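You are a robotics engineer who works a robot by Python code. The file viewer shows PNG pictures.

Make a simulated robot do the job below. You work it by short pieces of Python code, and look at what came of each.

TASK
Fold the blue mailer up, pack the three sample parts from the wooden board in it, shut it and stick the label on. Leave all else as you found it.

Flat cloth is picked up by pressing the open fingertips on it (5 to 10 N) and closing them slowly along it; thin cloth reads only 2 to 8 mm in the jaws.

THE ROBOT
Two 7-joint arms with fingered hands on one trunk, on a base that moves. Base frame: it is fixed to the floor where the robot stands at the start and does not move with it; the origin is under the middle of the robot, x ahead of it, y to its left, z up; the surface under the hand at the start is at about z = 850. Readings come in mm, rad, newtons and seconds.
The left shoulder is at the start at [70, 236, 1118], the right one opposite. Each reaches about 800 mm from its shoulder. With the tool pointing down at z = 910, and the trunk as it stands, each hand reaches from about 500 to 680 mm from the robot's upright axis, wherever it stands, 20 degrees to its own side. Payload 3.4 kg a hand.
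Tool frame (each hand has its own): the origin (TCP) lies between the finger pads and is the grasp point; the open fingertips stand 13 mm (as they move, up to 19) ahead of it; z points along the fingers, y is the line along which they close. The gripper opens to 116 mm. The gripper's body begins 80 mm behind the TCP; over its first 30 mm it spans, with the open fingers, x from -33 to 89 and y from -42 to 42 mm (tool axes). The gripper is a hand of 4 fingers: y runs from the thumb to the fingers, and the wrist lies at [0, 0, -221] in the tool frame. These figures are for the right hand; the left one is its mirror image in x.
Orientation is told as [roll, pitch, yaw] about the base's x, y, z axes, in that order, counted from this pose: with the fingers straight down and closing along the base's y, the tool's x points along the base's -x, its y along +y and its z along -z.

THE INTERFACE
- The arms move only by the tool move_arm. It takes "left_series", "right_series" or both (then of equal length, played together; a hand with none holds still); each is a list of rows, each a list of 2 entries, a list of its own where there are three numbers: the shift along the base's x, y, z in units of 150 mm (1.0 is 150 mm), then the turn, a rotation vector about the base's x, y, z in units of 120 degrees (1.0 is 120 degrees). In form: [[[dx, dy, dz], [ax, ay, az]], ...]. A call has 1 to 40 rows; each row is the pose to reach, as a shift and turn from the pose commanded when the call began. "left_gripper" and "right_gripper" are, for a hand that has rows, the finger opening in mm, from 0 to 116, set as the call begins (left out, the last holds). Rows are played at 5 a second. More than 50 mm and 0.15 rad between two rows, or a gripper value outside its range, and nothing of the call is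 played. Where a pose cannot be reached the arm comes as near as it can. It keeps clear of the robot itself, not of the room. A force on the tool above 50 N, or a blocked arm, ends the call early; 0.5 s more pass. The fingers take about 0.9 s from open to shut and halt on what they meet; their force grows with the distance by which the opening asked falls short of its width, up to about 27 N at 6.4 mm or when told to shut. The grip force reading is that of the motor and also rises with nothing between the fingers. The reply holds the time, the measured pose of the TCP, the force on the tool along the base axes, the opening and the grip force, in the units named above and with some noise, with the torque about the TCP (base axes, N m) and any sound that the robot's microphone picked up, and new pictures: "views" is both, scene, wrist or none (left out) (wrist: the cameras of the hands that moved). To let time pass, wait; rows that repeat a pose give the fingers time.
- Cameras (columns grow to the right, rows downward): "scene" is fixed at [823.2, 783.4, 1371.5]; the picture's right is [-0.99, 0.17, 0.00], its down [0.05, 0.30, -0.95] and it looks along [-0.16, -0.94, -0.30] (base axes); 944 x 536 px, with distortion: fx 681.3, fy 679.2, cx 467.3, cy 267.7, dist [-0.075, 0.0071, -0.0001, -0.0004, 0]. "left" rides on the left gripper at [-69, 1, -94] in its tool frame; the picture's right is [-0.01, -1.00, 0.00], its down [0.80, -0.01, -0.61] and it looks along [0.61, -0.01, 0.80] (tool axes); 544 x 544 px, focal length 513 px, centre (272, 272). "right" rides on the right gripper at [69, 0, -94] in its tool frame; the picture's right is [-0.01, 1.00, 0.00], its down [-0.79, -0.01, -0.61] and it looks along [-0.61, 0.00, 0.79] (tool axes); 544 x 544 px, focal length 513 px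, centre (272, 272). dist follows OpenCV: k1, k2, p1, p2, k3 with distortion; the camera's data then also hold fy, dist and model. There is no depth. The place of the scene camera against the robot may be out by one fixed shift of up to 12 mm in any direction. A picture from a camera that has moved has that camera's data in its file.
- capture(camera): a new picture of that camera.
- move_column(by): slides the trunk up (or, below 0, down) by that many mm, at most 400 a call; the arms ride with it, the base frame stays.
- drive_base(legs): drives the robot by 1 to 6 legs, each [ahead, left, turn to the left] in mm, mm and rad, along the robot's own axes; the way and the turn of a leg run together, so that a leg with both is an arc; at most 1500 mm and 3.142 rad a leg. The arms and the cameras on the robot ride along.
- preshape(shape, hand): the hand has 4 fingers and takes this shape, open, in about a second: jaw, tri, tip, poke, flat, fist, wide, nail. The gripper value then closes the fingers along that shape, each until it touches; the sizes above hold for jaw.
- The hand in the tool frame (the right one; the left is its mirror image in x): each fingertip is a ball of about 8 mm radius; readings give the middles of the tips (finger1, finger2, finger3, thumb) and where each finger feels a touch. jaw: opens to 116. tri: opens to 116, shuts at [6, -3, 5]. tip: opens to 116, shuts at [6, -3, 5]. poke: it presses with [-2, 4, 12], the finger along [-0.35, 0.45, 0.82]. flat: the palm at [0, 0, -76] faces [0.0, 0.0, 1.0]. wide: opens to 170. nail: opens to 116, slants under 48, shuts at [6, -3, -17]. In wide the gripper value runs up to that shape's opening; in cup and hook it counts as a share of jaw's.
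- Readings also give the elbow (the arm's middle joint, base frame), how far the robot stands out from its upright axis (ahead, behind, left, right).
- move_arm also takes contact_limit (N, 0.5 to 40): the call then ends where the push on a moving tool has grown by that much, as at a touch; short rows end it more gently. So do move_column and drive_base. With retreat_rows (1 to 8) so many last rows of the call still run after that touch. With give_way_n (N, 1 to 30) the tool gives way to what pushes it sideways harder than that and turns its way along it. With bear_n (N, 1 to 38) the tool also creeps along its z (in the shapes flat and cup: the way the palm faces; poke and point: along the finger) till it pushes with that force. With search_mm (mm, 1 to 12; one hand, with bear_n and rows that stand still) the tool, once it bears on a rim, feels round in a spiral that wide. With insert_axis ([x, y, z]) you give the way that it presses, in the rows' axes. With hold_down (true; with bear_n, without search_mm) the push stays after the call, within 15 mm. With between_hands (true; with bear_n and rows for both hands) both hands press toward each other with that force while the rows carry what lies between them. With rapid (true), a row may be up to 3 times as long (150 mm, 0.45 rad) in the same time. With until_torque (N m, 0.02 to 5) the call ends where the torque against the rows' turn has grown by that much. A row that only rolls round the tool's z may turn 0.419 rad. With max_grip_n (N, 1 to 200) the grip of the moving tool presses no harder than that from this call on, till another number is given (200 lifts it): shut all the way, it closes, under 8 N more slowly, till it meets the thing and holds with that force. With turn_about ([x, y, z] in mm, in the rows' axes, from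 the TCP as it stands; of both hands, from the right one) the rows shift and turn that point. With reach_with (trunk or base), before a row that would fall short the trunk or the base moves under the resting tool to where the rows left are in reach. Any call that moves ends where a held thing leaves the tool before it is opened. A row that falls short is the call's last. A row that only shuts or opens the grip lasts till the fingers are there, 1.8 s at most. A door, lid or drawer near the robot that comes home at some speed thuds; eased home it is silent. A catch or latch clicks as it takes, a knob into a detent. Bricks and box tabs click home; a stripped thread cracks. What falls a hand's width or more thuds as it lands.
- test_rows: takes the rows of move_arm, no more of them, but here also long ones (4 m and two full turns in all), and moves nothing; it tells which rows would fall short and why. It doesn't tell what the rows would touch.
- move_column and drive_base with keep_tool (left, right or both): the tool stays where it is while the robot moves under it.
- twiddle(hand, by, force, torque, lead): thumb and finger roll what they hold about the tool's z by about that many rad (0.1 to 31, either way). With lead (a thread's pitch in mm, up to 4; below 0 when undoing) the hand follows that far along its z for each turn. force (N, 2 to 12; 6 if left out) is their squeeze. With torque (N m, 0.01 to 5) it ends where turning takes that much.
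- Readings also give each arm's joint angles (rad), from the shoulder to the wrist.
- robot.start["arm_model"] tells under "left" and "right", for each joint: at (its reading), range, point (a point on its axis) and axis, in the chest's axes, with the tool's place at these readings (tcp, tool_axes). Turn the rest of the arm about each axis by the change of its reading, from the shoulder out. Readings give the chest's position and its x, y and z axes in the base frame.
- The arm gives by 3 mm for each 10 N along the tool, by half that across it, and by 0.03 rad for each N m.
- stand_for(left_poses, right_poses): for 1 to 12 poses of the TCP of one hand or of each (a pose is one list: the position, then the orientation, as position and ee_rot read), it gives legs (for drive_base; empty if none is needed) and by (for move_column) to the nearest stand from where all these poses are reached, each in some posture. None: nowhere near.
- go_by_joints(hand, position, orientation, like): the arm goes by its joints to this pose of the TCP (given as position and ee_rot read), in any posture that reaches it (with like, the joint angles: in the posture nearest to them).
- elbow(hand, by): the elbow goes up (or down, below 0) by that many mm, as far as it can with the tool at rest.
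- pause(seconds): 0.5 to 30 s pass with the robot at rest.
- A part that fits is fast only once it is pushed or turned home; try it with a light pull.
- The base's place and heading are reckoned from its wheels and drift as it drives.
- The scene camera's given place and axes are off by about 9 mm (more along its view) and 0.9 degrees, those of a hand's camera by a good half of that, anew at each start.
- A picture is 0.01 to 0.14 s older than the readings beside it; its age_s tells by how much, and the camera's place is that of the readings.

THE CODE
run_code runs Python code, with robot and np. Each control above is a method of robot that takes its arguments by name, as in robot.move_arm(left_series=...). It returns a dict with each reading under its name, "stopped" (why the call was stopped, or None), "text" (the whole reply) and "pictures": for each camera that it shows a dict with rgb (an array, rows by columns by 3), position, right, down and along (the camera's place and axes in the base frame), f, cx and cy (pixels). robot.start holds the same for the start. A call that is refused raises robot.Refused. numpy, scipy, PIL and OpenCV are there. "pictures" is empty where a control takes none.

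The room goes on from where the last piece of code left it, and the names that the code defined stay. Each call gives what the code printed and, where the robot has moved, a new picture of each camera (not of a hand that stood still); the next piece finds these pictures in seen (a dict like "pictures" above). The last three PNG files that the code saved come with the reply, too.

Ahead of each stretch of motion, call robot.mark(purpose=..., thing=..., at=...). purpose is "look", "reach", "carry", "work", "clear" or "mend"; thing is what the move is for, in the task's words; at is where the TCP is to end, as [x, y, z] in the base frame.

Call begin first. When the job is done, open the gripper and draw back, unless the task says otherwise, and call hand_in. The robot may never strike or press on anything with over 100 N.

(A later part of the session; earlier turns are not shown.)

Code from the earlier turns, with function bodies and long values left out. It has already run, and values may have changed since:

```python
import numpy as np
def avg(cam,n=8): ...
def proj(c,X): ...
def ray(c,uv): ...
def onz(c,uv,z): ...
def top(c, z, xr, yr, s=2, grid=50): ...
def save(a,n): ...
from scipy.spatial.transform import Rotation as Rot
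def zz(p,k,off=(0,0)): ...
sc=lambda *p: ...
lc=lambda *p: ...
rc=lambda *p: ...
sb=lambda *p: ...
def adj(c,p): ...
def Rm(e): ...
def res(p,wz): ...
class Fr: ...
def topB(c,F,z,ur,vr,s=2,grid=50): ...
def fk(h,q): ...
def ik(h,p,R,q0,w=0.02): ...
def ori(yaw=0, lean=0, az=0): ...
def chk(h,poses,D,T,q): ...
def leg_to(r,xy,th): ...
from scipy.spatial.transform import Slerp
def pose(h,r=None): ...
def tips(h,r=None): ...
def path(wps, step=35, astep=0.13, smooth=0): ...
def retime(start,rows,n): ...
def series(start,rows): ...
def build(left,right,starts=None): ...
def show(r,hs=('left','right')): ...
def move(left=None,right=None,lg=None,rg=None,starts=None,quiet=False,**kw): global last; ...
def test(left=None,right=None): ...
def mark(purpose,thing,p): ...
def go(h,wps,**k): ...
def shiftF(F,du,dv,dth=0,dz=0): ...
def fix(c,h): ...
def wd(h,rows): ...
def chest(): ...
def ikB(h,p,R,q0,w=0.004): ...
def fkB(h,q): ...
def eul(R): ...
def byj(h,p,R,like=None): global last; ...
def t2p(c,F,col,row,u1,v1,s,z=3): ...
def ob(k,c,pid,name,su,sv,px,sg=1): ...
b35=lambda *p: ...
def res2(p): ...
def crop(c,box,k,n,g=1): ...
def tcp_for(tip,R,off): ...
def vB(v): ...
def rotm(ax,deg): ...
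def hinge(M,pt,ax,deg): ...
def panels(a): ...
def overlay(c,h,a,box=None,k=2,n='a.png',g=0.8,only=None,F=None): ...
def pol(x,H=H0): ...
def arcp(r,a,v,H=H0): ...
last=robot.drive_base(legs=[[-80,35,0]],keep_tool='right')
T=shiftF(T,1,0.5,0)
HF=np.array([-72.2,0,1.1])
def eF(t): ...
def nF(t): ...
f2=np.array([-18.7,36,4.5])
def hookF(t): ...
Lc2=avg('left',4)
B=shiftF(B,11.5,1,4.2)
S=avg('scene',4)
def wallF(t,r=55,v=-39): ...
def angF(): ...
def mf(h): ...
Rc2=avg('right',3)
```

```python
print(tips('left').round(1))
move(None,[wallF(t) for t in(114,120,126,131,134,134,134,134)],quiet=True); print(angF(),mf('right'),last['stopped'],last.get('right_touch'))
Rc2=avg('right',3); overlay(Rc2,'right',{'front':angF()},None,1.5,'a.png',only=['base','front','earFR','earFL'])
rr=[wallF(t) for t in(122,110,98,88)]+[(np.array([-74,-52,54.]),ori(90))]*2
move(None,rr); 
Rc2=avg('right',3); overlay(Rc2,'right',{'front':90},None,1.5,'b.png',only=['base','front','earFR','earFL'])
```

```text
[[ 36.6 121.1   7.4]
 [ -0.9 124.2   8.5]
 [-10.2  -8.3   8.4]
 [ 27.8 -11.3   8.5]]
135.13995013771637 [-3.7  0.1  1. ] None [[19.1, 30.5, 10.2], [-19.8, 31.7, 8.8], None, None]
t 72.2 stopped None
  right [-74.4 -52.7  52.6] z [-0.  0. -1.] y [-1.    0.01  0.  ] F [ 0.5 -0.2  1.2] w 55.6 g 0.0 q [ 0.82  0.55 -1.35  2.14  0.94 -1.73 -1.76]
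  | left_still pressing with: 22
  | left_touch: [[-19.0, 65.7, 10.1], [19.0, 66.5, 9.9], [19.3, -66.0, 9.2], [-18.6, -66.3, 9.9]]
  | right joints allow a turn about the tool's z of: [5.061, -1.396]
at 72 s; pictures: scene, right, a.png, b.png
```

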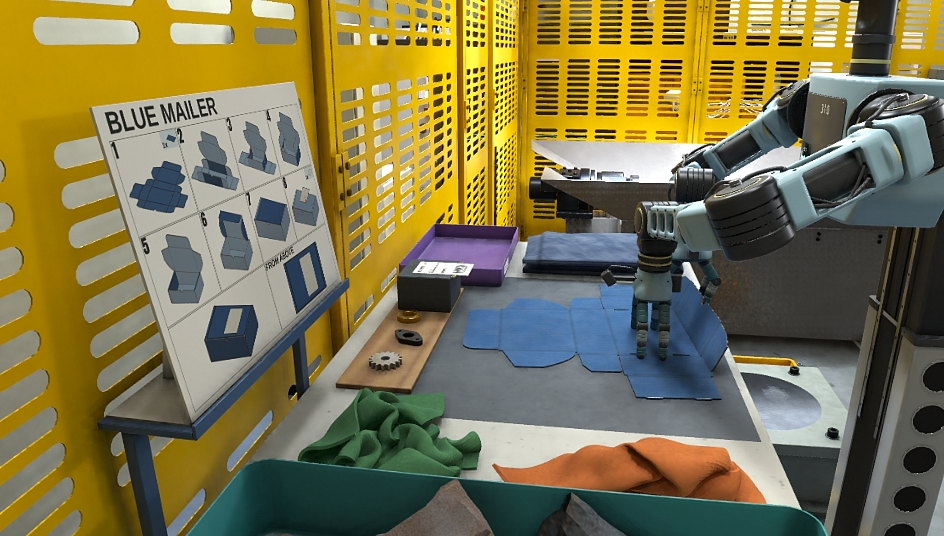

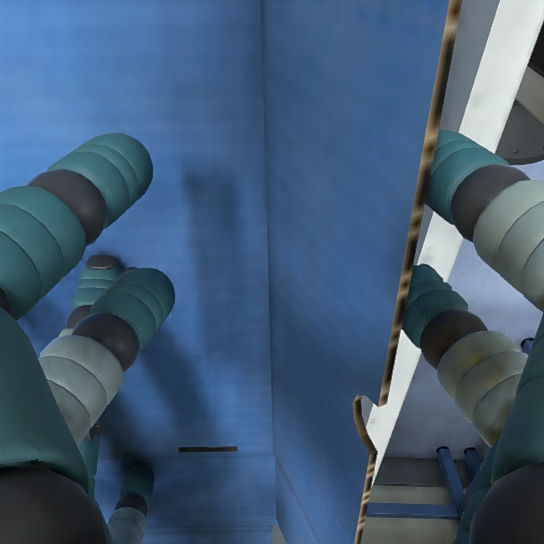

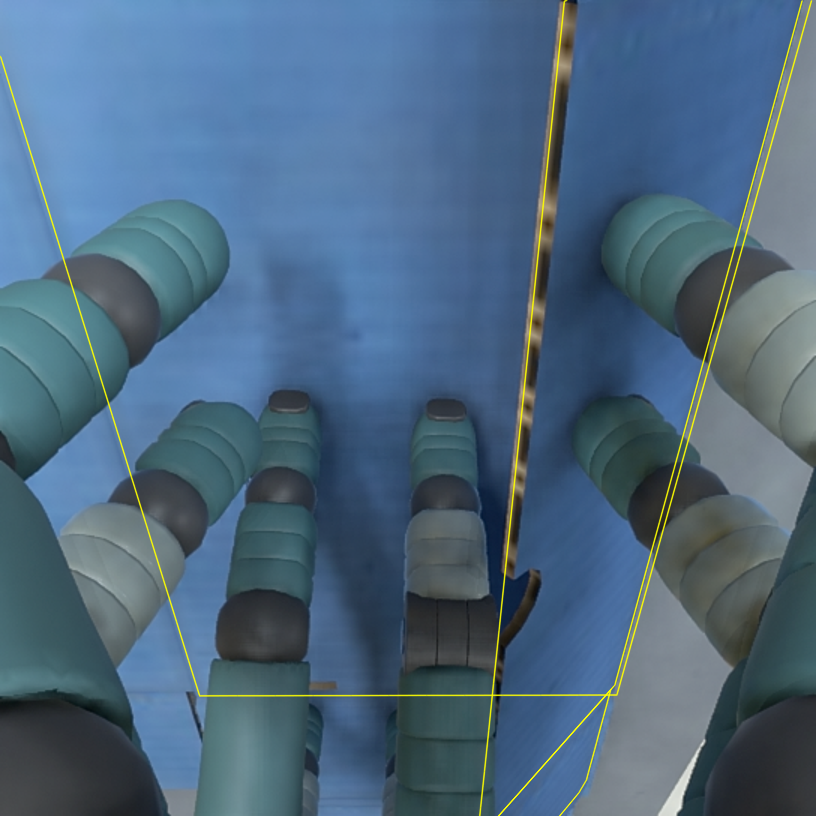

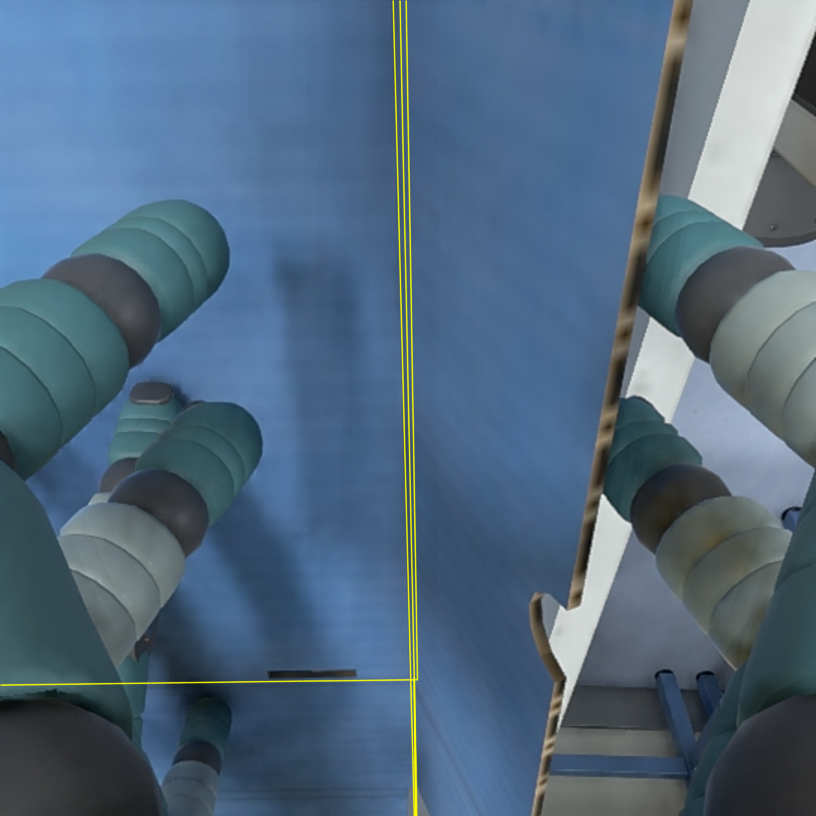

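```python
def wall_angle(c,h,uv,H=HF,sgn=-1,rad=71.7):
    cc=fix(c,h); d=ray(cc,uv)[0]@B.R; o=B.b(cc['position'])-H
    a=d[0]**2+d[2]**2; b=2*(o[0]*d[0]+o[2]*d[2]); k=o[0]**2+o[2]**2-rad**2
    t=(-b-np.sqrt(b*b-4*a*k))/(2*a); X=o+t*d; return np.degrees(np.arctan2(X[2],sgn*X[0])),X+H
print(wall_angle(Rc2,'right',zz((668,100),1.5)),wall_angle(Rc2,'right',zz((587,520),1.5)))
pl,Rl=pose('left'); 
mark('reach','blue mailer (hold its base)',(42,58,14))
move(go('left',[(pl+[0,0,12],Rl),((42,58,26),ori(0)),((43,58,14.5),ori(0))],step=12),quiet=True)
move([pose('left')]*5,bear_n=20,hold_down=True); print(tips('left').round(1))
Rc3=avg('right',3); overlay(Rc3,'right',{'front':66},None,1.5,'b.png',only=['base','front','earFR','earFL'])
```

```text
(np.float64(66.41258177449188), array([-100.89059695,  -97.19098025,   66.80950956])) (np.float64(66.99834724684172), array([-100.21732574,  -31.73491563,   67.09938983]))
t 75.1 stopped None
  left [40.  58.9 13.8] z [-0. -0. -1.] y [ 0.  1. -0.] F [-4.4  2.3 22.3] w 115.8 g 0.0 q [ 1.19  0.49 -1.67  1.7  -1.95  1.35 -0.21]
  | left_mean force: [-2.76, 2.38, 19.43]
  | left_still pressing with: 20
  | left_touch: [[-18.6, 66.8, 9.4], [19.1, 66.6, 10.3], [19.6, -65.1, 10.6], [-18.3, -66.2, 11.2]]
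  | right_mean force: [-0.22, -0.08, -0.29]
  | left joints allow a turn about the tool's z of: [2.793, -3.665]
[[ 59.4 124.4  10.4]
 [ 21.2 124.8   8.4]
 [ 20.5  -6.3   9.4]
 [ 58.9  -7.4   8.8]]
at 75 s; pictures: scene, left, b.png
```

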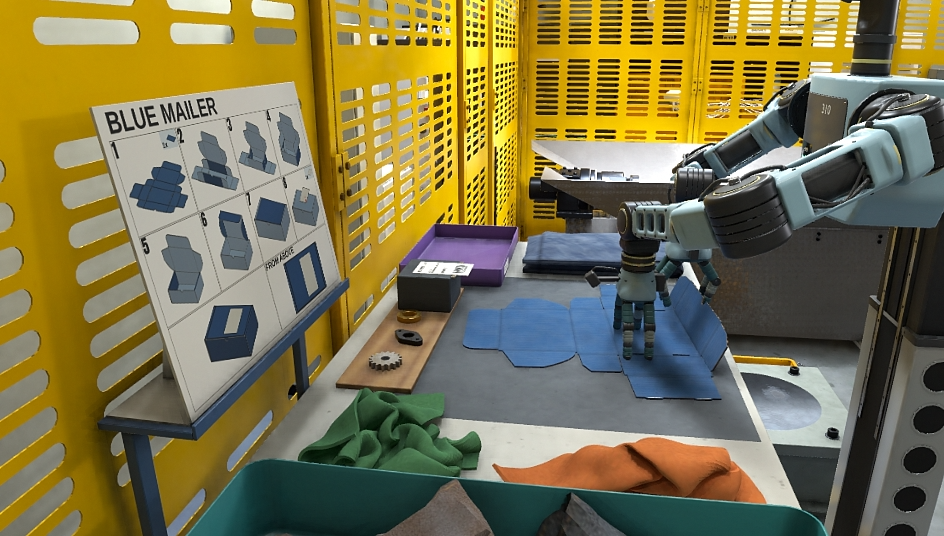

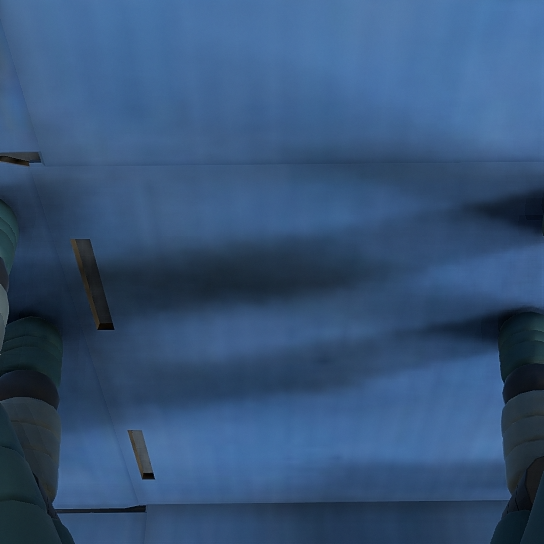

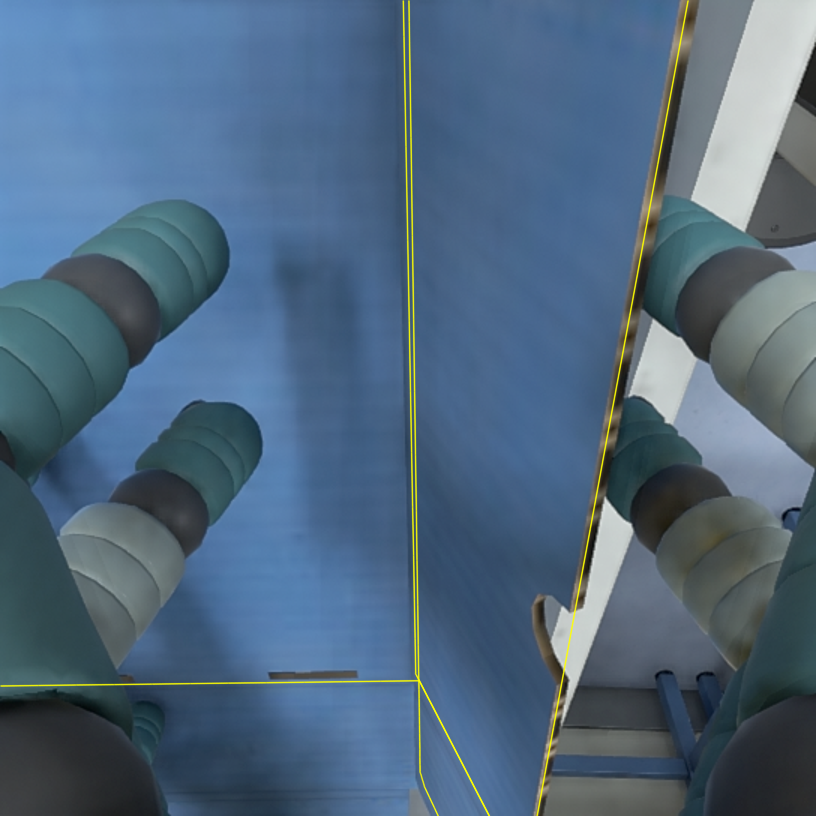

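```python
def wallF(t,r=55,v=-42): return (tcp_for(HF+r*eF(t)+(9.0+np.clip((t-140)/30,0,1)*1.3)*nF(t)+[0,v,0],ori(90),f2),ori(90))
mark('work','blue mailer (crease front wall)',wallF(172)[0])
move(None,[wallF(t) for t in(78,90,102,114,126)],quiet=True)
move(None,[wallF(t) for t in(134,142,150,157,163,168,172,172,172)],quiet=True,contact_limit=5); print(angF(),mf('right'),last['stopped'],last.get('right_touch'))
Rc2=avg('right',3); overlay(Rc2,'right',{'front':angF()},None,1.5,'a.png',only=['base','front','earFR','earFL'])
a=angF()
rr=[wallF(t) for t in np.arange(a-15,89,-15)]+[(np.array([-74,-52,54.]),ori(90))]*2
move(None,rr)
Rc2=avg('right',3); overlay(Rc2,'right',{'front':85},None,1.5,'b.png',only=['base','front','earFR','earFL'])
```

```text
138.9083876826131 [-4.7 -0.3  1.4] stopped in row 3 (right hand): the force on the tool changed by as much as was asked; the commanded pose now lies on the row's line, as far along as the tool got [[19.1, 32.8, 8.8], [-19.2, 31.9, 9.7], None, None]
t 79.8 stopped None
  right [-73.6 -52.   53.4] z [ 0.    0.01 -1.  ] y [-1.    0.01 -0.  ] F [ 0.   0.6 -0.4] w 55.2 g 0.1 q [ 0.83  0.55 -1.36  2.14  0.93 -1.72 -1.75]
  | left_still pressing with: 20
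  | left_touch: [[-19.5, 65.6, 11.3], [19.1, 65.3, 10.9], [18.8, -66.8, 11.1], [-18.5, -66.6, 11.0]]
  | right joints allow a turn about the tool's z of: [5.061, -1.396]
at 80 s; pictures: scene, a.png, b.png
```

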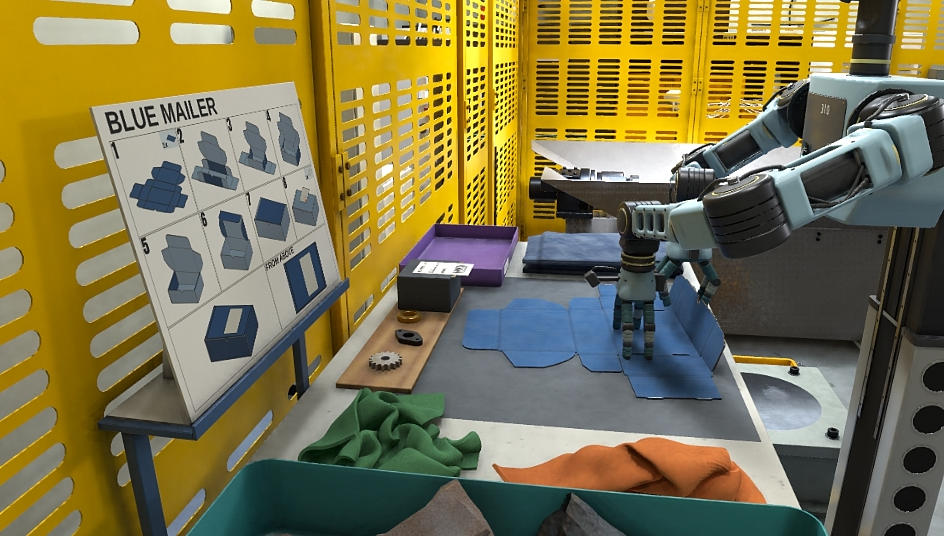

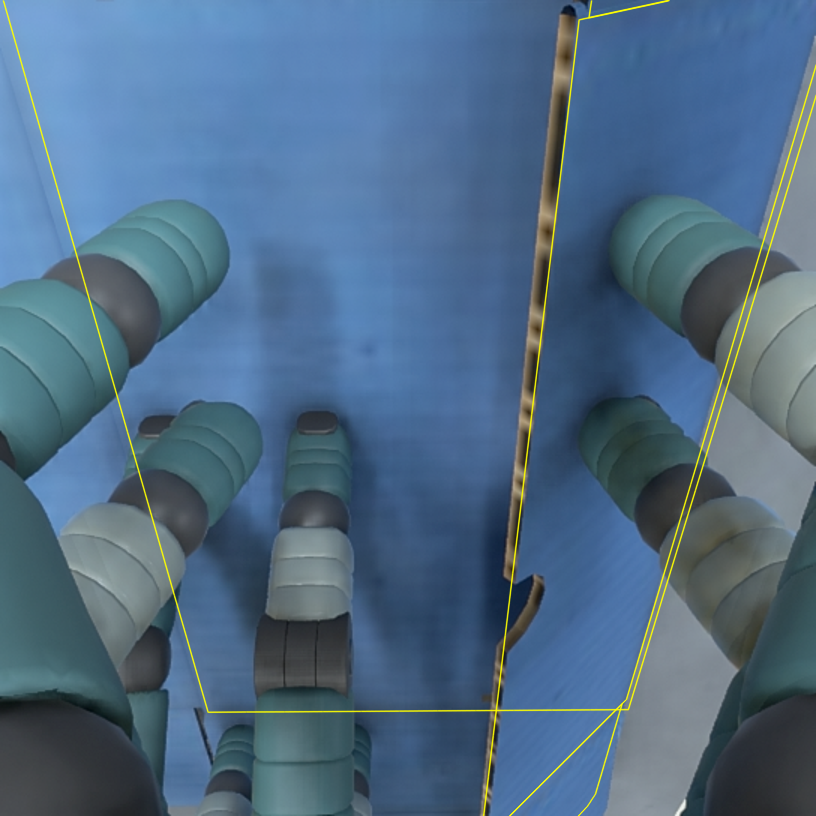

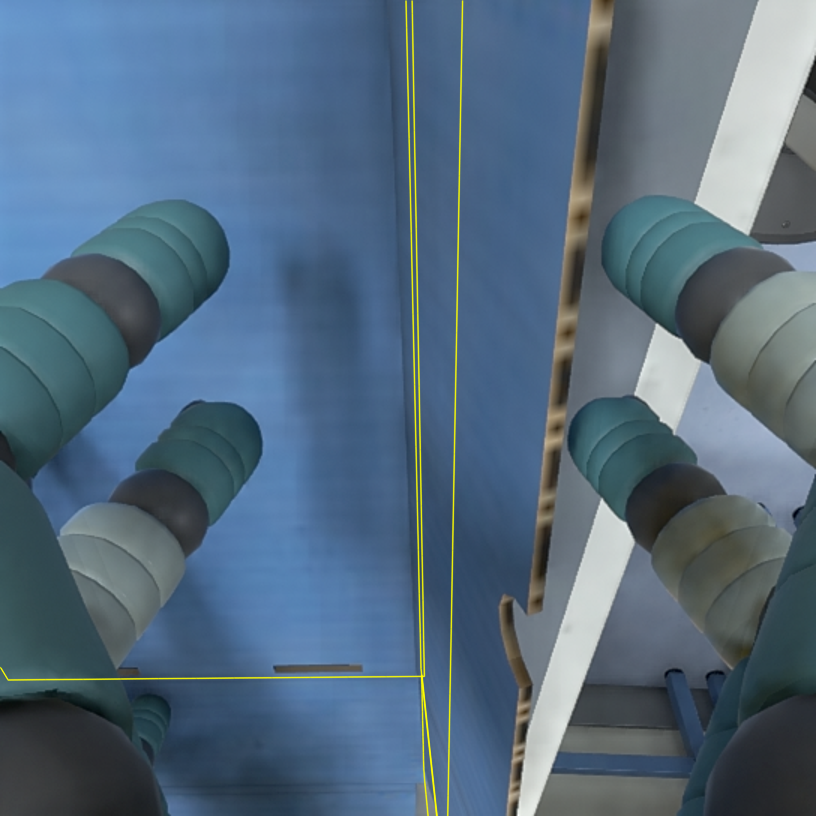

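```python
print(wall_angle(Rc2,'right',zz((590,100),1.5)))
B=shiftF(B,1.8,0,0.7)
print(wall_angle(Rc2,'right',zz((590,100),1.5)),wall_angle(Rc2,'right',zz((542,520),1.5)))
mark('work','blue mailer (crease front wall)',wallF(133)[0])
move(None,[wallF(t) for t in(80,92,104,116,126,131,133,133,133)],quiet=True); print(last['time'],angF(),mf('right'))
last=robot.pause(seconds=5); print(last['time'],angF(),mf('right'))
last=robot.pause(seconds=5); print(last['time'],angF(),mf('right'))
rr=[wallF(t) for t in(118,103,90)]+[(np.array([-74,-52,54.]),ori(90))]*2
move(None,rr)
Rc2=avg('right',3); overlay(Rc2,'right',{'front':85},None,1.5,'b.png',only=['base','front','earFR','earFL'])
```

```text
(np.float64(74.72939202220616), array([-91.08421761, -97.21619058,  70.26846337]))
(np.float64(72.07552590006932), array([-94.26661189, -95.7914721 ,  69.31989915])) (np.float64(72.52743652990245), array([-93.72785834, -32.10860869,  69.49182199]))
82.2 134.6739765852547 [-3.5  0.2  0.6]
87.2 134.10765826262391 [-2.1  0.1  1.5]
92.2 134.16830621643624 [-1.7  0.1  2. ]
t 93.4 stopped None
  right [-73.3 -52.2  54.6] z [ 0.01 -0.   -1.  ] y [-1. -0. -0.] F [ 0.  -0.1  0.1] w 55.4 g 0.1 q [ 0.84  0.55 -1.36  2.13  0.94 -1.72 -1.77]
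  | left_still pressing with: 20
  | left_touch: [[-19.2, 65.8, 10.3], [18.5, 66.2, 10.2], [19.1, -65.3, 10.5], [-17.3, -66.1, 11.3]]
  | right joints allow a turn about the tool's z of: [5.061, -1.396]
at 93 s; pictures: scene, b.png
```

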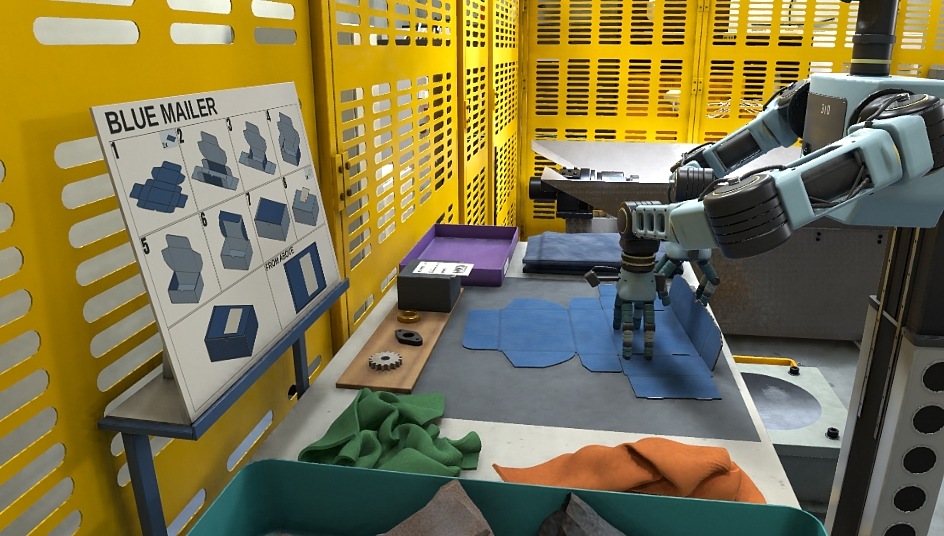

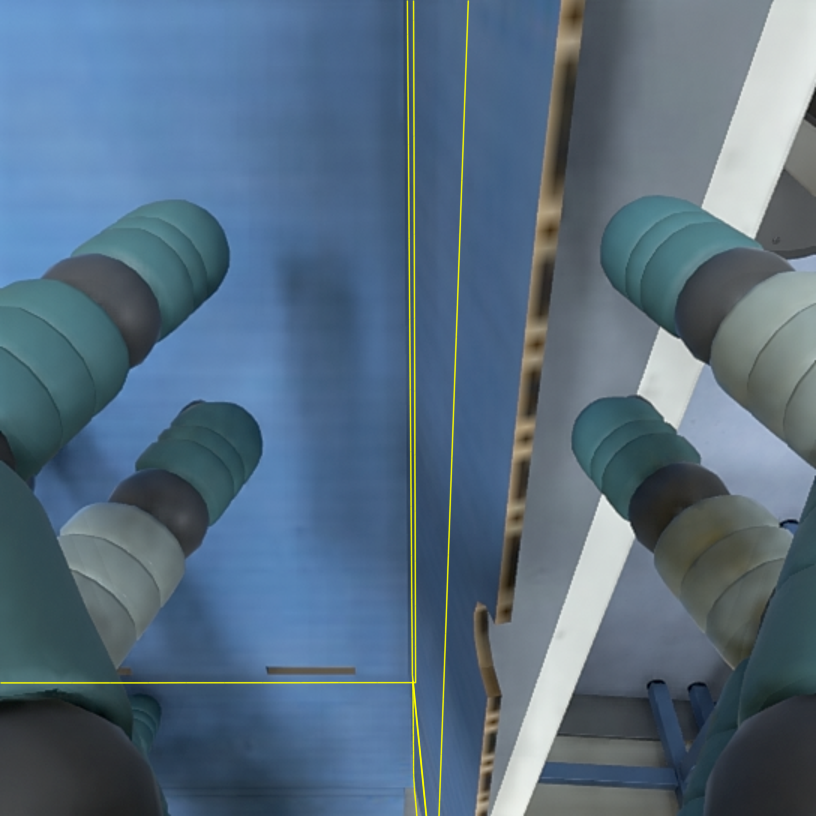

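```python
import time; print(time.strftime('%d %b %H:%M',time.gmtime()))
print(wall_angle(Rc2,'right',zz((561,100),1.5)))
from matplotlib.path import Path as MPath
```

```text
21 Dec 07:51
(np.float64(77.65444637378442), array([-87.52997118, -98.2444728 ,  71.14200157]))
Traceback (most recent call last):
  File "code43", line 4, in <module>
    from matplotlib.path import Path as MPath
ModuleNotFoundError: No module named 'matplotlib'
at 93 s; pictures: none, as the robot has not moved
```

```python
def finger_yz(w,shape='jaw'):
    if shape=='nail' and w<=48: tip=np.array([w/2+7.0,-16.5])
    elif shape=='wide': tip=np.array([w/2+8,5-19*np.clip((w-116)/54,0,1)])
    else: tip=np.array([w/2+8,5.])
    b=np.array([24.,-74]); d=tip-b; L=min(np.linalg.norm(d),94.9); a=(44**2-51**2+L*L)/(2*L); hh=np.sqrt(max(44**2-a*a,0)); u=d/np.linalg.norm(d)
    return b,b+a*u+hh*np.array([u[1],-u[0]]),tip
def hand_spheres(h,w,shape='jaw'):
    b,k,t=finger_yz(w,shape); S_=[]; sx=1 if h=='right' else -1
    for nm,x,sy in(('f1',19*sx,1),('f2',-19*sx,1),('f3',-19*sx,-1),('th',19*sx,-1)):
        for s_ in np.linspace(0,1,8): q=t+(k-t)*s_; S_.append((nm+('t' if s_==0 else 'l'),[x,sy*q[0],q[1]],8+2.5*s_))
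        for s_ in np.linspace(0,1,6): q=k+(b-k)*s_; S_.append((nm+'p',[x,sy*q[0],q[1]],11))
    for x in np.linspace(-23,23,5):
        for y in np.linspace(-32,32,5):
            for z in(-86,-100,-115): S_.append(('body',[x,y,z],10))
    for z in(-140,-160,-180): S_.append(('neck',[0,0,z],34))
    for z in(-205,-225): S_.append(('wrist',[0,0,z],47))
    for x,z in((45,-108),(60,-108),(74,-97),(84,-108),(76,-118)): S_.append(('cam',[sx*x,0,z],13))
    S_.append(('box',[-sx*40,0,-105],14))
    return [s[0] for s in S_],np.array([s[1] for s in S_],float),np.array([s[2] for s in S_],float)
def poly_dist(X,P):
    n=np.cross(P[1]-P[0],P[-1]-P[0]); 
    if np.linalg.norm(n)<1e-6: n=np.cross(P[2]-P[0],P[-2]-P[0])
    n/=np.linalg.norm(n); e1=(P[1]-P[0])/np.linalg.norm(P[1]-P[0]); e2=np.cross(n,e1)
    Q=np.stack([(P-P[0])@e1,(P-P[0])@e2],1); Y=np.stack([(X-P[0])@e1,(X-P[0])@e2],1); dn=(X-P[0])@n
    ins=np.zeros(len(X),bool); de=np.full(len(X),1e9)
    for i in range(len(Q)):
        a,b=Q[i],Q[(i+1)%len(Q)]; ab=b-a
        ins^=((a[1]>Y[:,1])!=(b[1]>Y[:,1]))&(Y[:,0]<ab[0]*(Y[:,1]-a[1])/(ab[1]+1e-12)+a[0])
        t=np.clip((Y-a)@ab/(ab@ab),0,1); de=np.minimum(de,np.linalg.norm(Y-a-t[:,None]*ab,axis=1))
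    return np.where(ins,np.abs(dn),np.hypot(dn,de))
def clear(h,p,R,w,ang,shape='jaw',lim=6,M=None):
    nm,C,r=hand_spheres(h,w,shape); X=np.array(p)+C@R.T; out={}
    for pn_,P in panels(ang).items():
        if M is not None: P=M(P)
        d=poly_dist(X,P)-r-1.1
        for i in np.where(d<lim)[0]: out[(nm[i],pn_)]=min(out.get((nm[i],pn_),99),round(float(d[i]),1))
    d=X[:,2]-r
    for i in np.where(d<lim)[0]: out[(nm[i],'table')]=min(out.get((nm[i],'table'),99),round(float(d[i]),1))
    return {a+'/'+b:v for (a,b),v in sorted(out.items(),key=lambda kv:kv[1])}
HB=np.array([72.2,0,1.1])
def lidframe(tb,tl):
    Rw=rotm((0,-1,0),tb); o=HB+Rw@np.array([71.7,0,0]); return o,rotm((0,-1,0),tb+tl)
f3n=np.array([19,-30,-16.5])
def hookB(tb,tl):
    # pose of the left hand with finger3 under the left dust flap
    o,Rl=lidframe(tb,tl); t=tb+tl; s_=np.clip((t-5)/85,0,1); s_=s_*s_*(3-2*s_)
    R=Slerp([0,1],Rot.from_matrix(np.array([ori(180,38,90),ori(90,12,90)])))(s_).as_matrix()
    if t>100: R=rotm((0,1,0),min((t-100)*0.35,20))@R
    c=o+Rl@np.array([98+4*s_,132-8*s_,-9.5])
    return tcp_for(c,R,f3n),R
for tb,tl in((8,0),(15,5),(25,12),(35,18),(50,22),(70,22),(85,22),(100,22),(120,22),(135,22),(135,32)):
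    p,R=hookB(tb,tl); print(tb,tl,p.round(),clear('left',p,R,46,{'back':tb,'lid':tl,'front':75,'dustL':8},'nail',3))
```

```text
8 0 [222.  98.  21.] {'thl/dustL': -3.0, 'f3p/dustL': -2.1, 'tht/dustL': 0.4, 'thp/dustL': 0.7, 'f3l/dustL': 2.0}
15 5 [214. 100.  48.] {'thl/dustL': -7.2, 'tht/dustL': -4.8, 'f3p/dustL': -4.1, 'f3l/dustL': 2.4}
25 12 [190. 107.  80.] {'tht/dustL': -7.0, 'thl/dustL': -6.7}
35 18 [162. 120. 105.] {'tht/dustL': -3.0, 'thl/dustL': -1.5}
50 22 [125. 134. 132.] {}
70 22 [ 73. 139. 151.] {}
85 22 [ 27. 139. 154.] {}
100 22 [-19. 139. 147.] {}
120 22 [-72. 139. 122.] {'tht/dustL': 2.4}
135 22 [-104.  139.   92.] {'tht/dustL': 1.7}
135 32 [-111.  139.   75.] {'tht/dustL': 1.8}
at 93 s; pictures: none, as the robot has not moved
```

```python
RP=ori(90,8,180)
rr=go('right',[((-79,26,53),RP)],step=20)
t=robot.test_rows(**build(None,rr)); print(t['text'][:100])
mark('reach','blue mailer (front wall as a handle)',rr[-1][0])
move(None,rr,quiet=True)
move(None,[pose('right')]*2,rg=0); print(tips('right').round(1))
pr,Rr=pose('right')
# where the blank is to go: 35 mm nearer, 30 mm to the left, square to the table
B2=Fr(T.w([-37,30,0]),T.th+np.radians(0)); print('B in T',T.b(B.o),np.degrees(B.th-T.th),'robot in T',T.b(list(last['robot x, y, heading'][:2])+[0]),np.degrees(last['robot x, y, heading'][2]-T.th))
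```

```text
every row is in reach
right fingertips at the last pose, as now bent (base frame): [[179.0, -298.0, 
t 97.4 stopped None
  right [-78.3  27.6  50.6] z [ 0.14  0.01 -0.99] y [-0.99 -0.   -0.14] F [-0.  -0.2 -0.1] w 0.0 g 26.4 q [ 0.85  0.28 -1.48  2.04  0.75 -1.75 -1.61]
  | left_mean force: [-0.75, 0.76, 19.68]
  | left_still pressing with: 20
  | left_touch: [[-18.9, 66.2, 10.8], [18.9, 66.2, 10.1], [18.3, -66.7, 11.3], [-19.2, -66.0, 10.8]]
  | right_mean force: [-0.05, -0.01, 0.07]
  | right_touch: [[19.2, 4.7, 4.1], [-18.7, 3.8, 3.5], [-17.7, 1.2, 3.1], [19.7, 1.4, 5.0]]
  | right joints allow a turn about the tool's z of: [5.061, -1.745]
[[-86.9   8.1  44.6]
 [-87.   47.3  45.9]
 [-74.3  46.6  48.6]
 [-74.6   9.1  46.4]]
B in T [-2.71853806  0.63186252  0.        ] 5.95 robot in T [-381.99113473   -6.06757149 -850.3       ] 0.29872299503705163
at 97 s; pictures: scene, right
```

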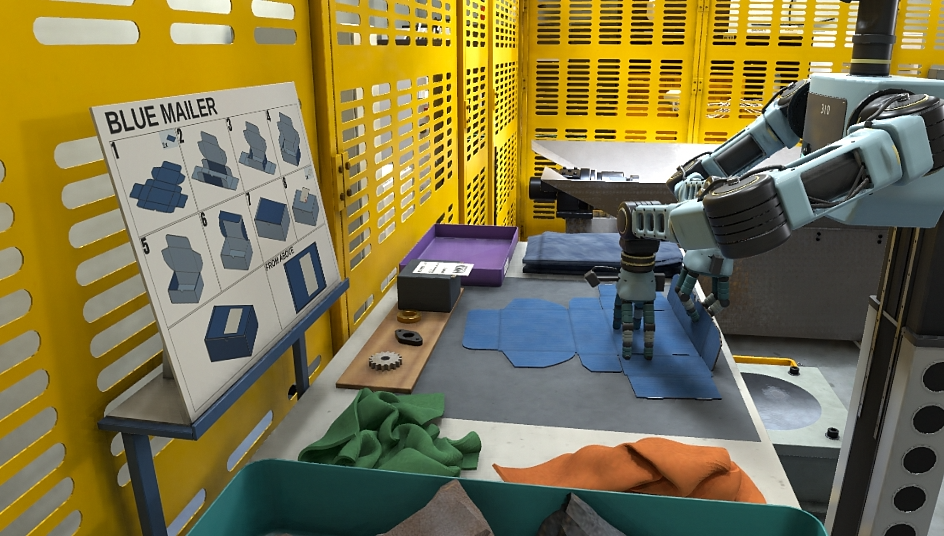

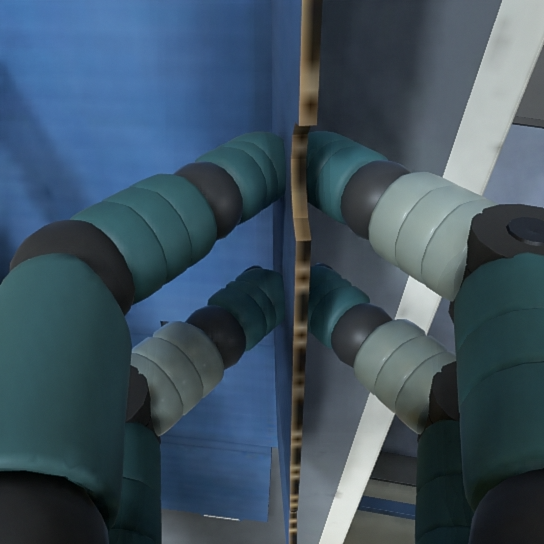

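```python
grip_p,grip_R=pose('right')
B=B2
def rolled(p,R,rho,v0=-150,dz=0):
    Q=rotm((1,0,0),rho); c=np.array([0,v0,0]); return c+Q@(np.array(p)-c)+[0,0,dz],Q@R
RS=ori(180,38,90)
ll=go('left',[(pose('left')[0]+[0,0,35],pose('left')[1]),((150,130,85),ori(80,12,90)),((215,165,55),ori(160,32,90)),(tcp_for((240,188,21),RS,f3n),RS)],smooth=2,astep=0.145)
pr,Rr=pose('right'); pe,Re=rolled(grip_p,grip_R,8,dz=4)
rr=[(pr,Rr)]*3+path([(pr,Rr),(pr+[0,0,10],Rr),(pe,Re)],step=6,astep=0.03)
rr+= [rr[-1]]*(len(ll)-len(rr))
print(len(ll),len(rr),wd('left',ll)); t=robot.test_rows(**build(ll,rr)); print(t['text'])
```

```text
23 23 [418. 416. 418. 421. 425. 428. 432. 435. 439. 443. 452. 463. 473. 483. 492. 500. 508. 515. 520. 525. 532. 541. 549.]
every row is in reach
left fingertips at the last pose, as now bent (base frame): [[490.0, -268.0, 905.0], [525.0, -281.0, 906.0], [561.0, -183.0, 824.0], [525.0, -170.0, 824.0]]
right fingertips at the last pose, as now bent (base frame): [[183.0, -264.0, 921.0], [196.0, -229.0, 928.0], [208.0, -234.0, 930.0], [194.0, -269.0, 924.0]]
at 97 s; pictures: scene
```

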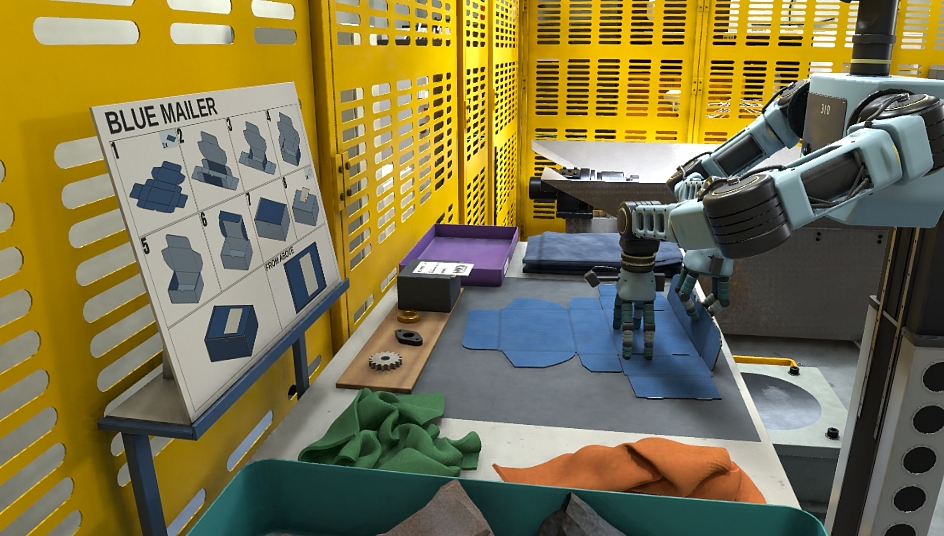

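```python
ll=go('left',[(pose('left')[0]+[0,0,35],pose('left')[1]),((150,130,90),ori(80,12,90)),((215,170,70),ori(160,32,90)),(tcp_for((240,200,42),RS,f3n),RS)],smooth=2,astep=0.145)
rr=(rr+[rr[-1]]*5)[:len(ll)]
mark('reach','blue mailer (tilt it, left hand to the lid)',ll[-1][0])
move(ll,rr,lg=46); print(tips('left').round(1),last['left_fingertips'])
S=avg('scene',4); Lc=avg('left',3)
overlay(S,'scene',None,(440,220,800,420),4.5,'a.png')
```

```text
t 103.4 stopped None
  left [221.4 168.4  39.6] z [ 0.   -0.62 -0.79] y [-0.   -0.79  0.62] F [-0.7  0.7 -0.1] w 45.9 g 0.1 q [ 1.02  0.65 -1.19  0.93 -1.25  1.24  1.61]
  right [-79.9  18.7  80.5] z [ 0.13  0.14 -0.98] y [-0.99  0.02 -0.13] F [ 0.9  0.1 -0.5] w 0.0 g 27.1 q [ 0.8   0.24 -1.45  2.16  0.71 -1.77 -1.42]
  | right_touch: [[19.2, 4.1, 4.5], [-19.3, 4.0, 4.0], [-19.1, 1.1, 2.5], [19.4, 0.2, 4.4]]
  | left joints allow a turn about the tool's z of: [4.538, -1.396]
  | right joints allow a turn about the tool's z of: [4.887, -1.92]
[[201.7 154.9  68.1]
 [240.  155.6  68. ]
 [240.2 199.1  33.2]
 [202.1 198.8  32.7]] [[-19.7, 28.2, -14.1], [18.6, 27.6, -14.4], [18.8, -28.1, -13.9], [-19.3, -28.2, -13.4]]
at 103 s; pictures: scene, right, left, a.png
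```

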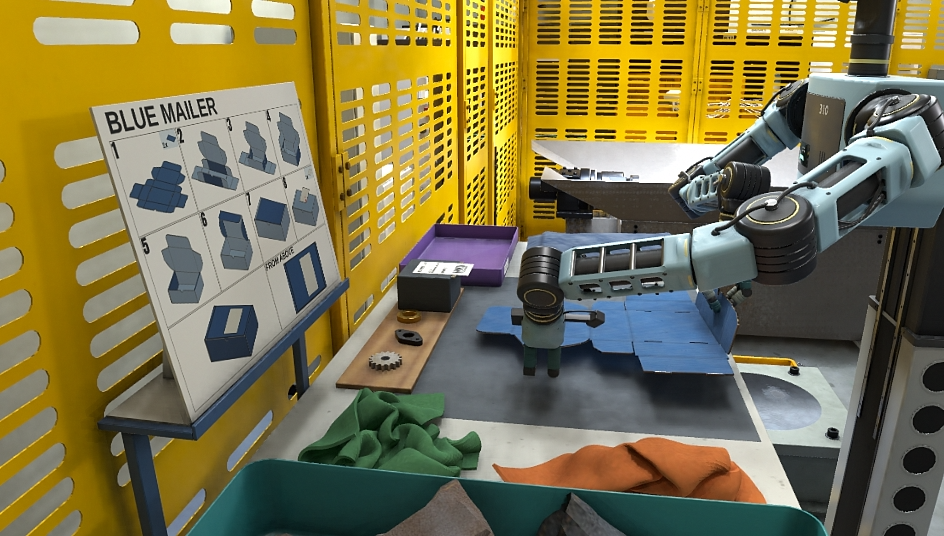

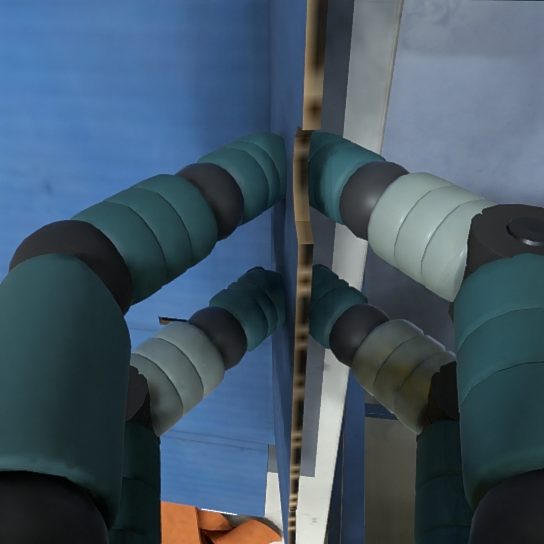

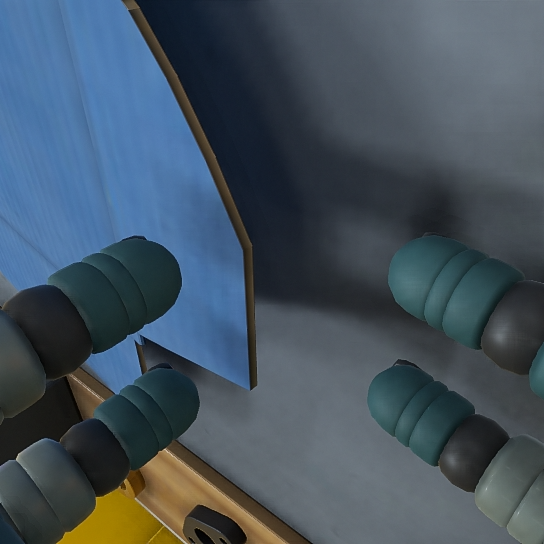

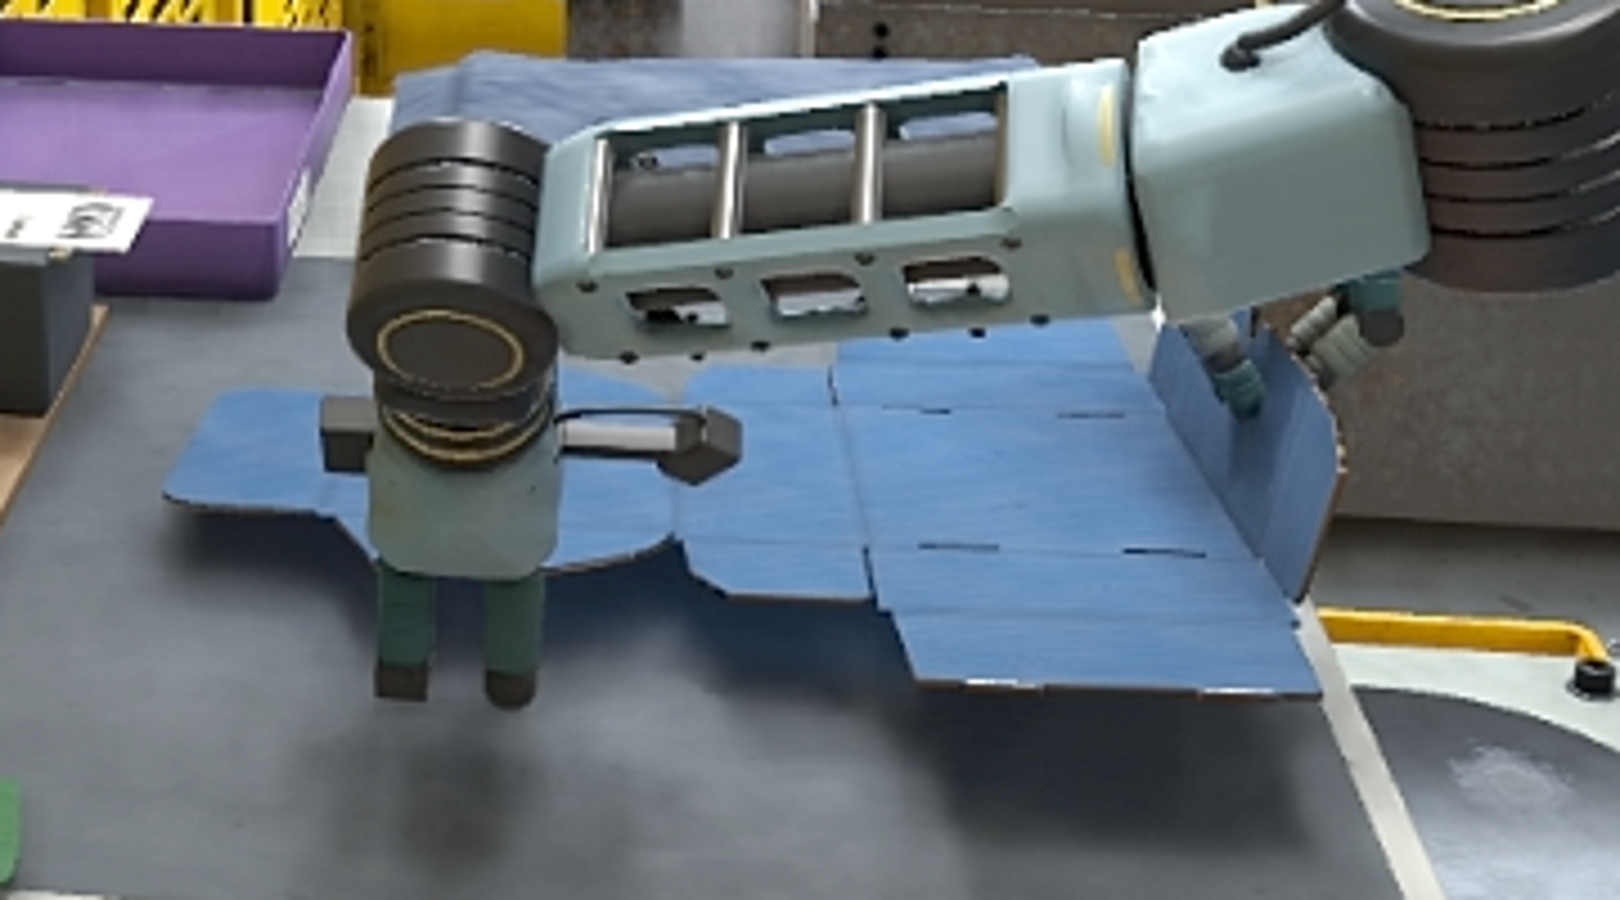

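```python
def rayB(c,h,uv):
    cc=fix(c,h); return B.b(cc['position']),ray(cc,uv)@B.R
def onplane(c,h,uv,axis,val):
    o,d=rayB(c,h,uv); return o+d*((val-o[axis])/d[:,axis])[:,None]
def tri(*obs_):
    A=np.zeros((3,3)); b=np.zeros(3); rs=[]
    for c,h,uv in obs_:
        o,d=rayB(c,h,uv); d=d[0]; P=np.eye(3)-np.outer(d,d); w=1/(4 if h=='scene' else 1); A+=w*P; b+=w*P@o; rs.append((P,o))
    X=np.linalg.solve(A,b); return X.round(1),[round(float(np.linalg.norm(P@(X-o))),1) for P,o in rs]
for z in(40,45,50): print(onplane(Lc,'left',[(245,247),(250,388),(143,337)],2,z).round(1).tolist())
```

```text
[[209.0, 157.0, 40.0], [259.3, 156.5, 40.0], [267.7, 108.0, 40.0]]
[[204.4, 161.4, 45.0], [251.3, 160.9, 45.0], [259.1, 115.7, 45.0]]
[[199.7, 165.7, 50.0], [243.3, 165.3, 50.0], [250.5, 123.4, 50.0]]
at 103 s; pictures: none, as the robot has not moved
```

```python
f3n=np.array([19,-28,-14.])
ll=go('left',[(tcp_for((240,185,24),RS,f3n),RS),(tcp_for((240,130,24),RS,f3n),RS)],step=15,smooth=1)
mark('reach','blue mailer (under the lid)',ll[-1][0])
move(ll,quiet=True); print(tips('left').round(1))
rr=go('right',[(grip_p+[0,0,0.5],grip_R)],step=7,astep=0.03)
mark('carry','blue mailer (set it down)',rr[-1][0])
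move(None,rr)
S=avg('scene',4); Lc=avg('left',3)
overlay(S,'scene',{'back':5,'lid':5,'front':82},(440,220,800,420),4.5,'a.png')
```

```text
[[201.7  84.2  57.7]
 [240.   84.9  57.6]
 [240.1 128.6  23. ]
 [202.1 128.2  22.5]]
t 106.5 stopped None
  right [-77.1  27.6  51.9] z [ 0.14  0.   -0.99] y [-0.99  0.   -0.14] F [ 0.1 -0.5  3.4] w 0.0 g 26.9 q [ 0.8   0.12 -1.52  1.99  0.7  -1.82 -1.41]
  | left_touch: [-, -, -, [-19.2, -40.3, -39.6]]
  | right_touch: [[19.7, 4.4, 5.4], [-19.4, 3.9, 4.0], [-18.4, 0.9, 2.7], [19.7, 0.7, 3.9]]
  | right joints allow a turn about the tool's z of: [4.887, -1.92]
at 106 s; pictures: scene, right, left, a.png
```

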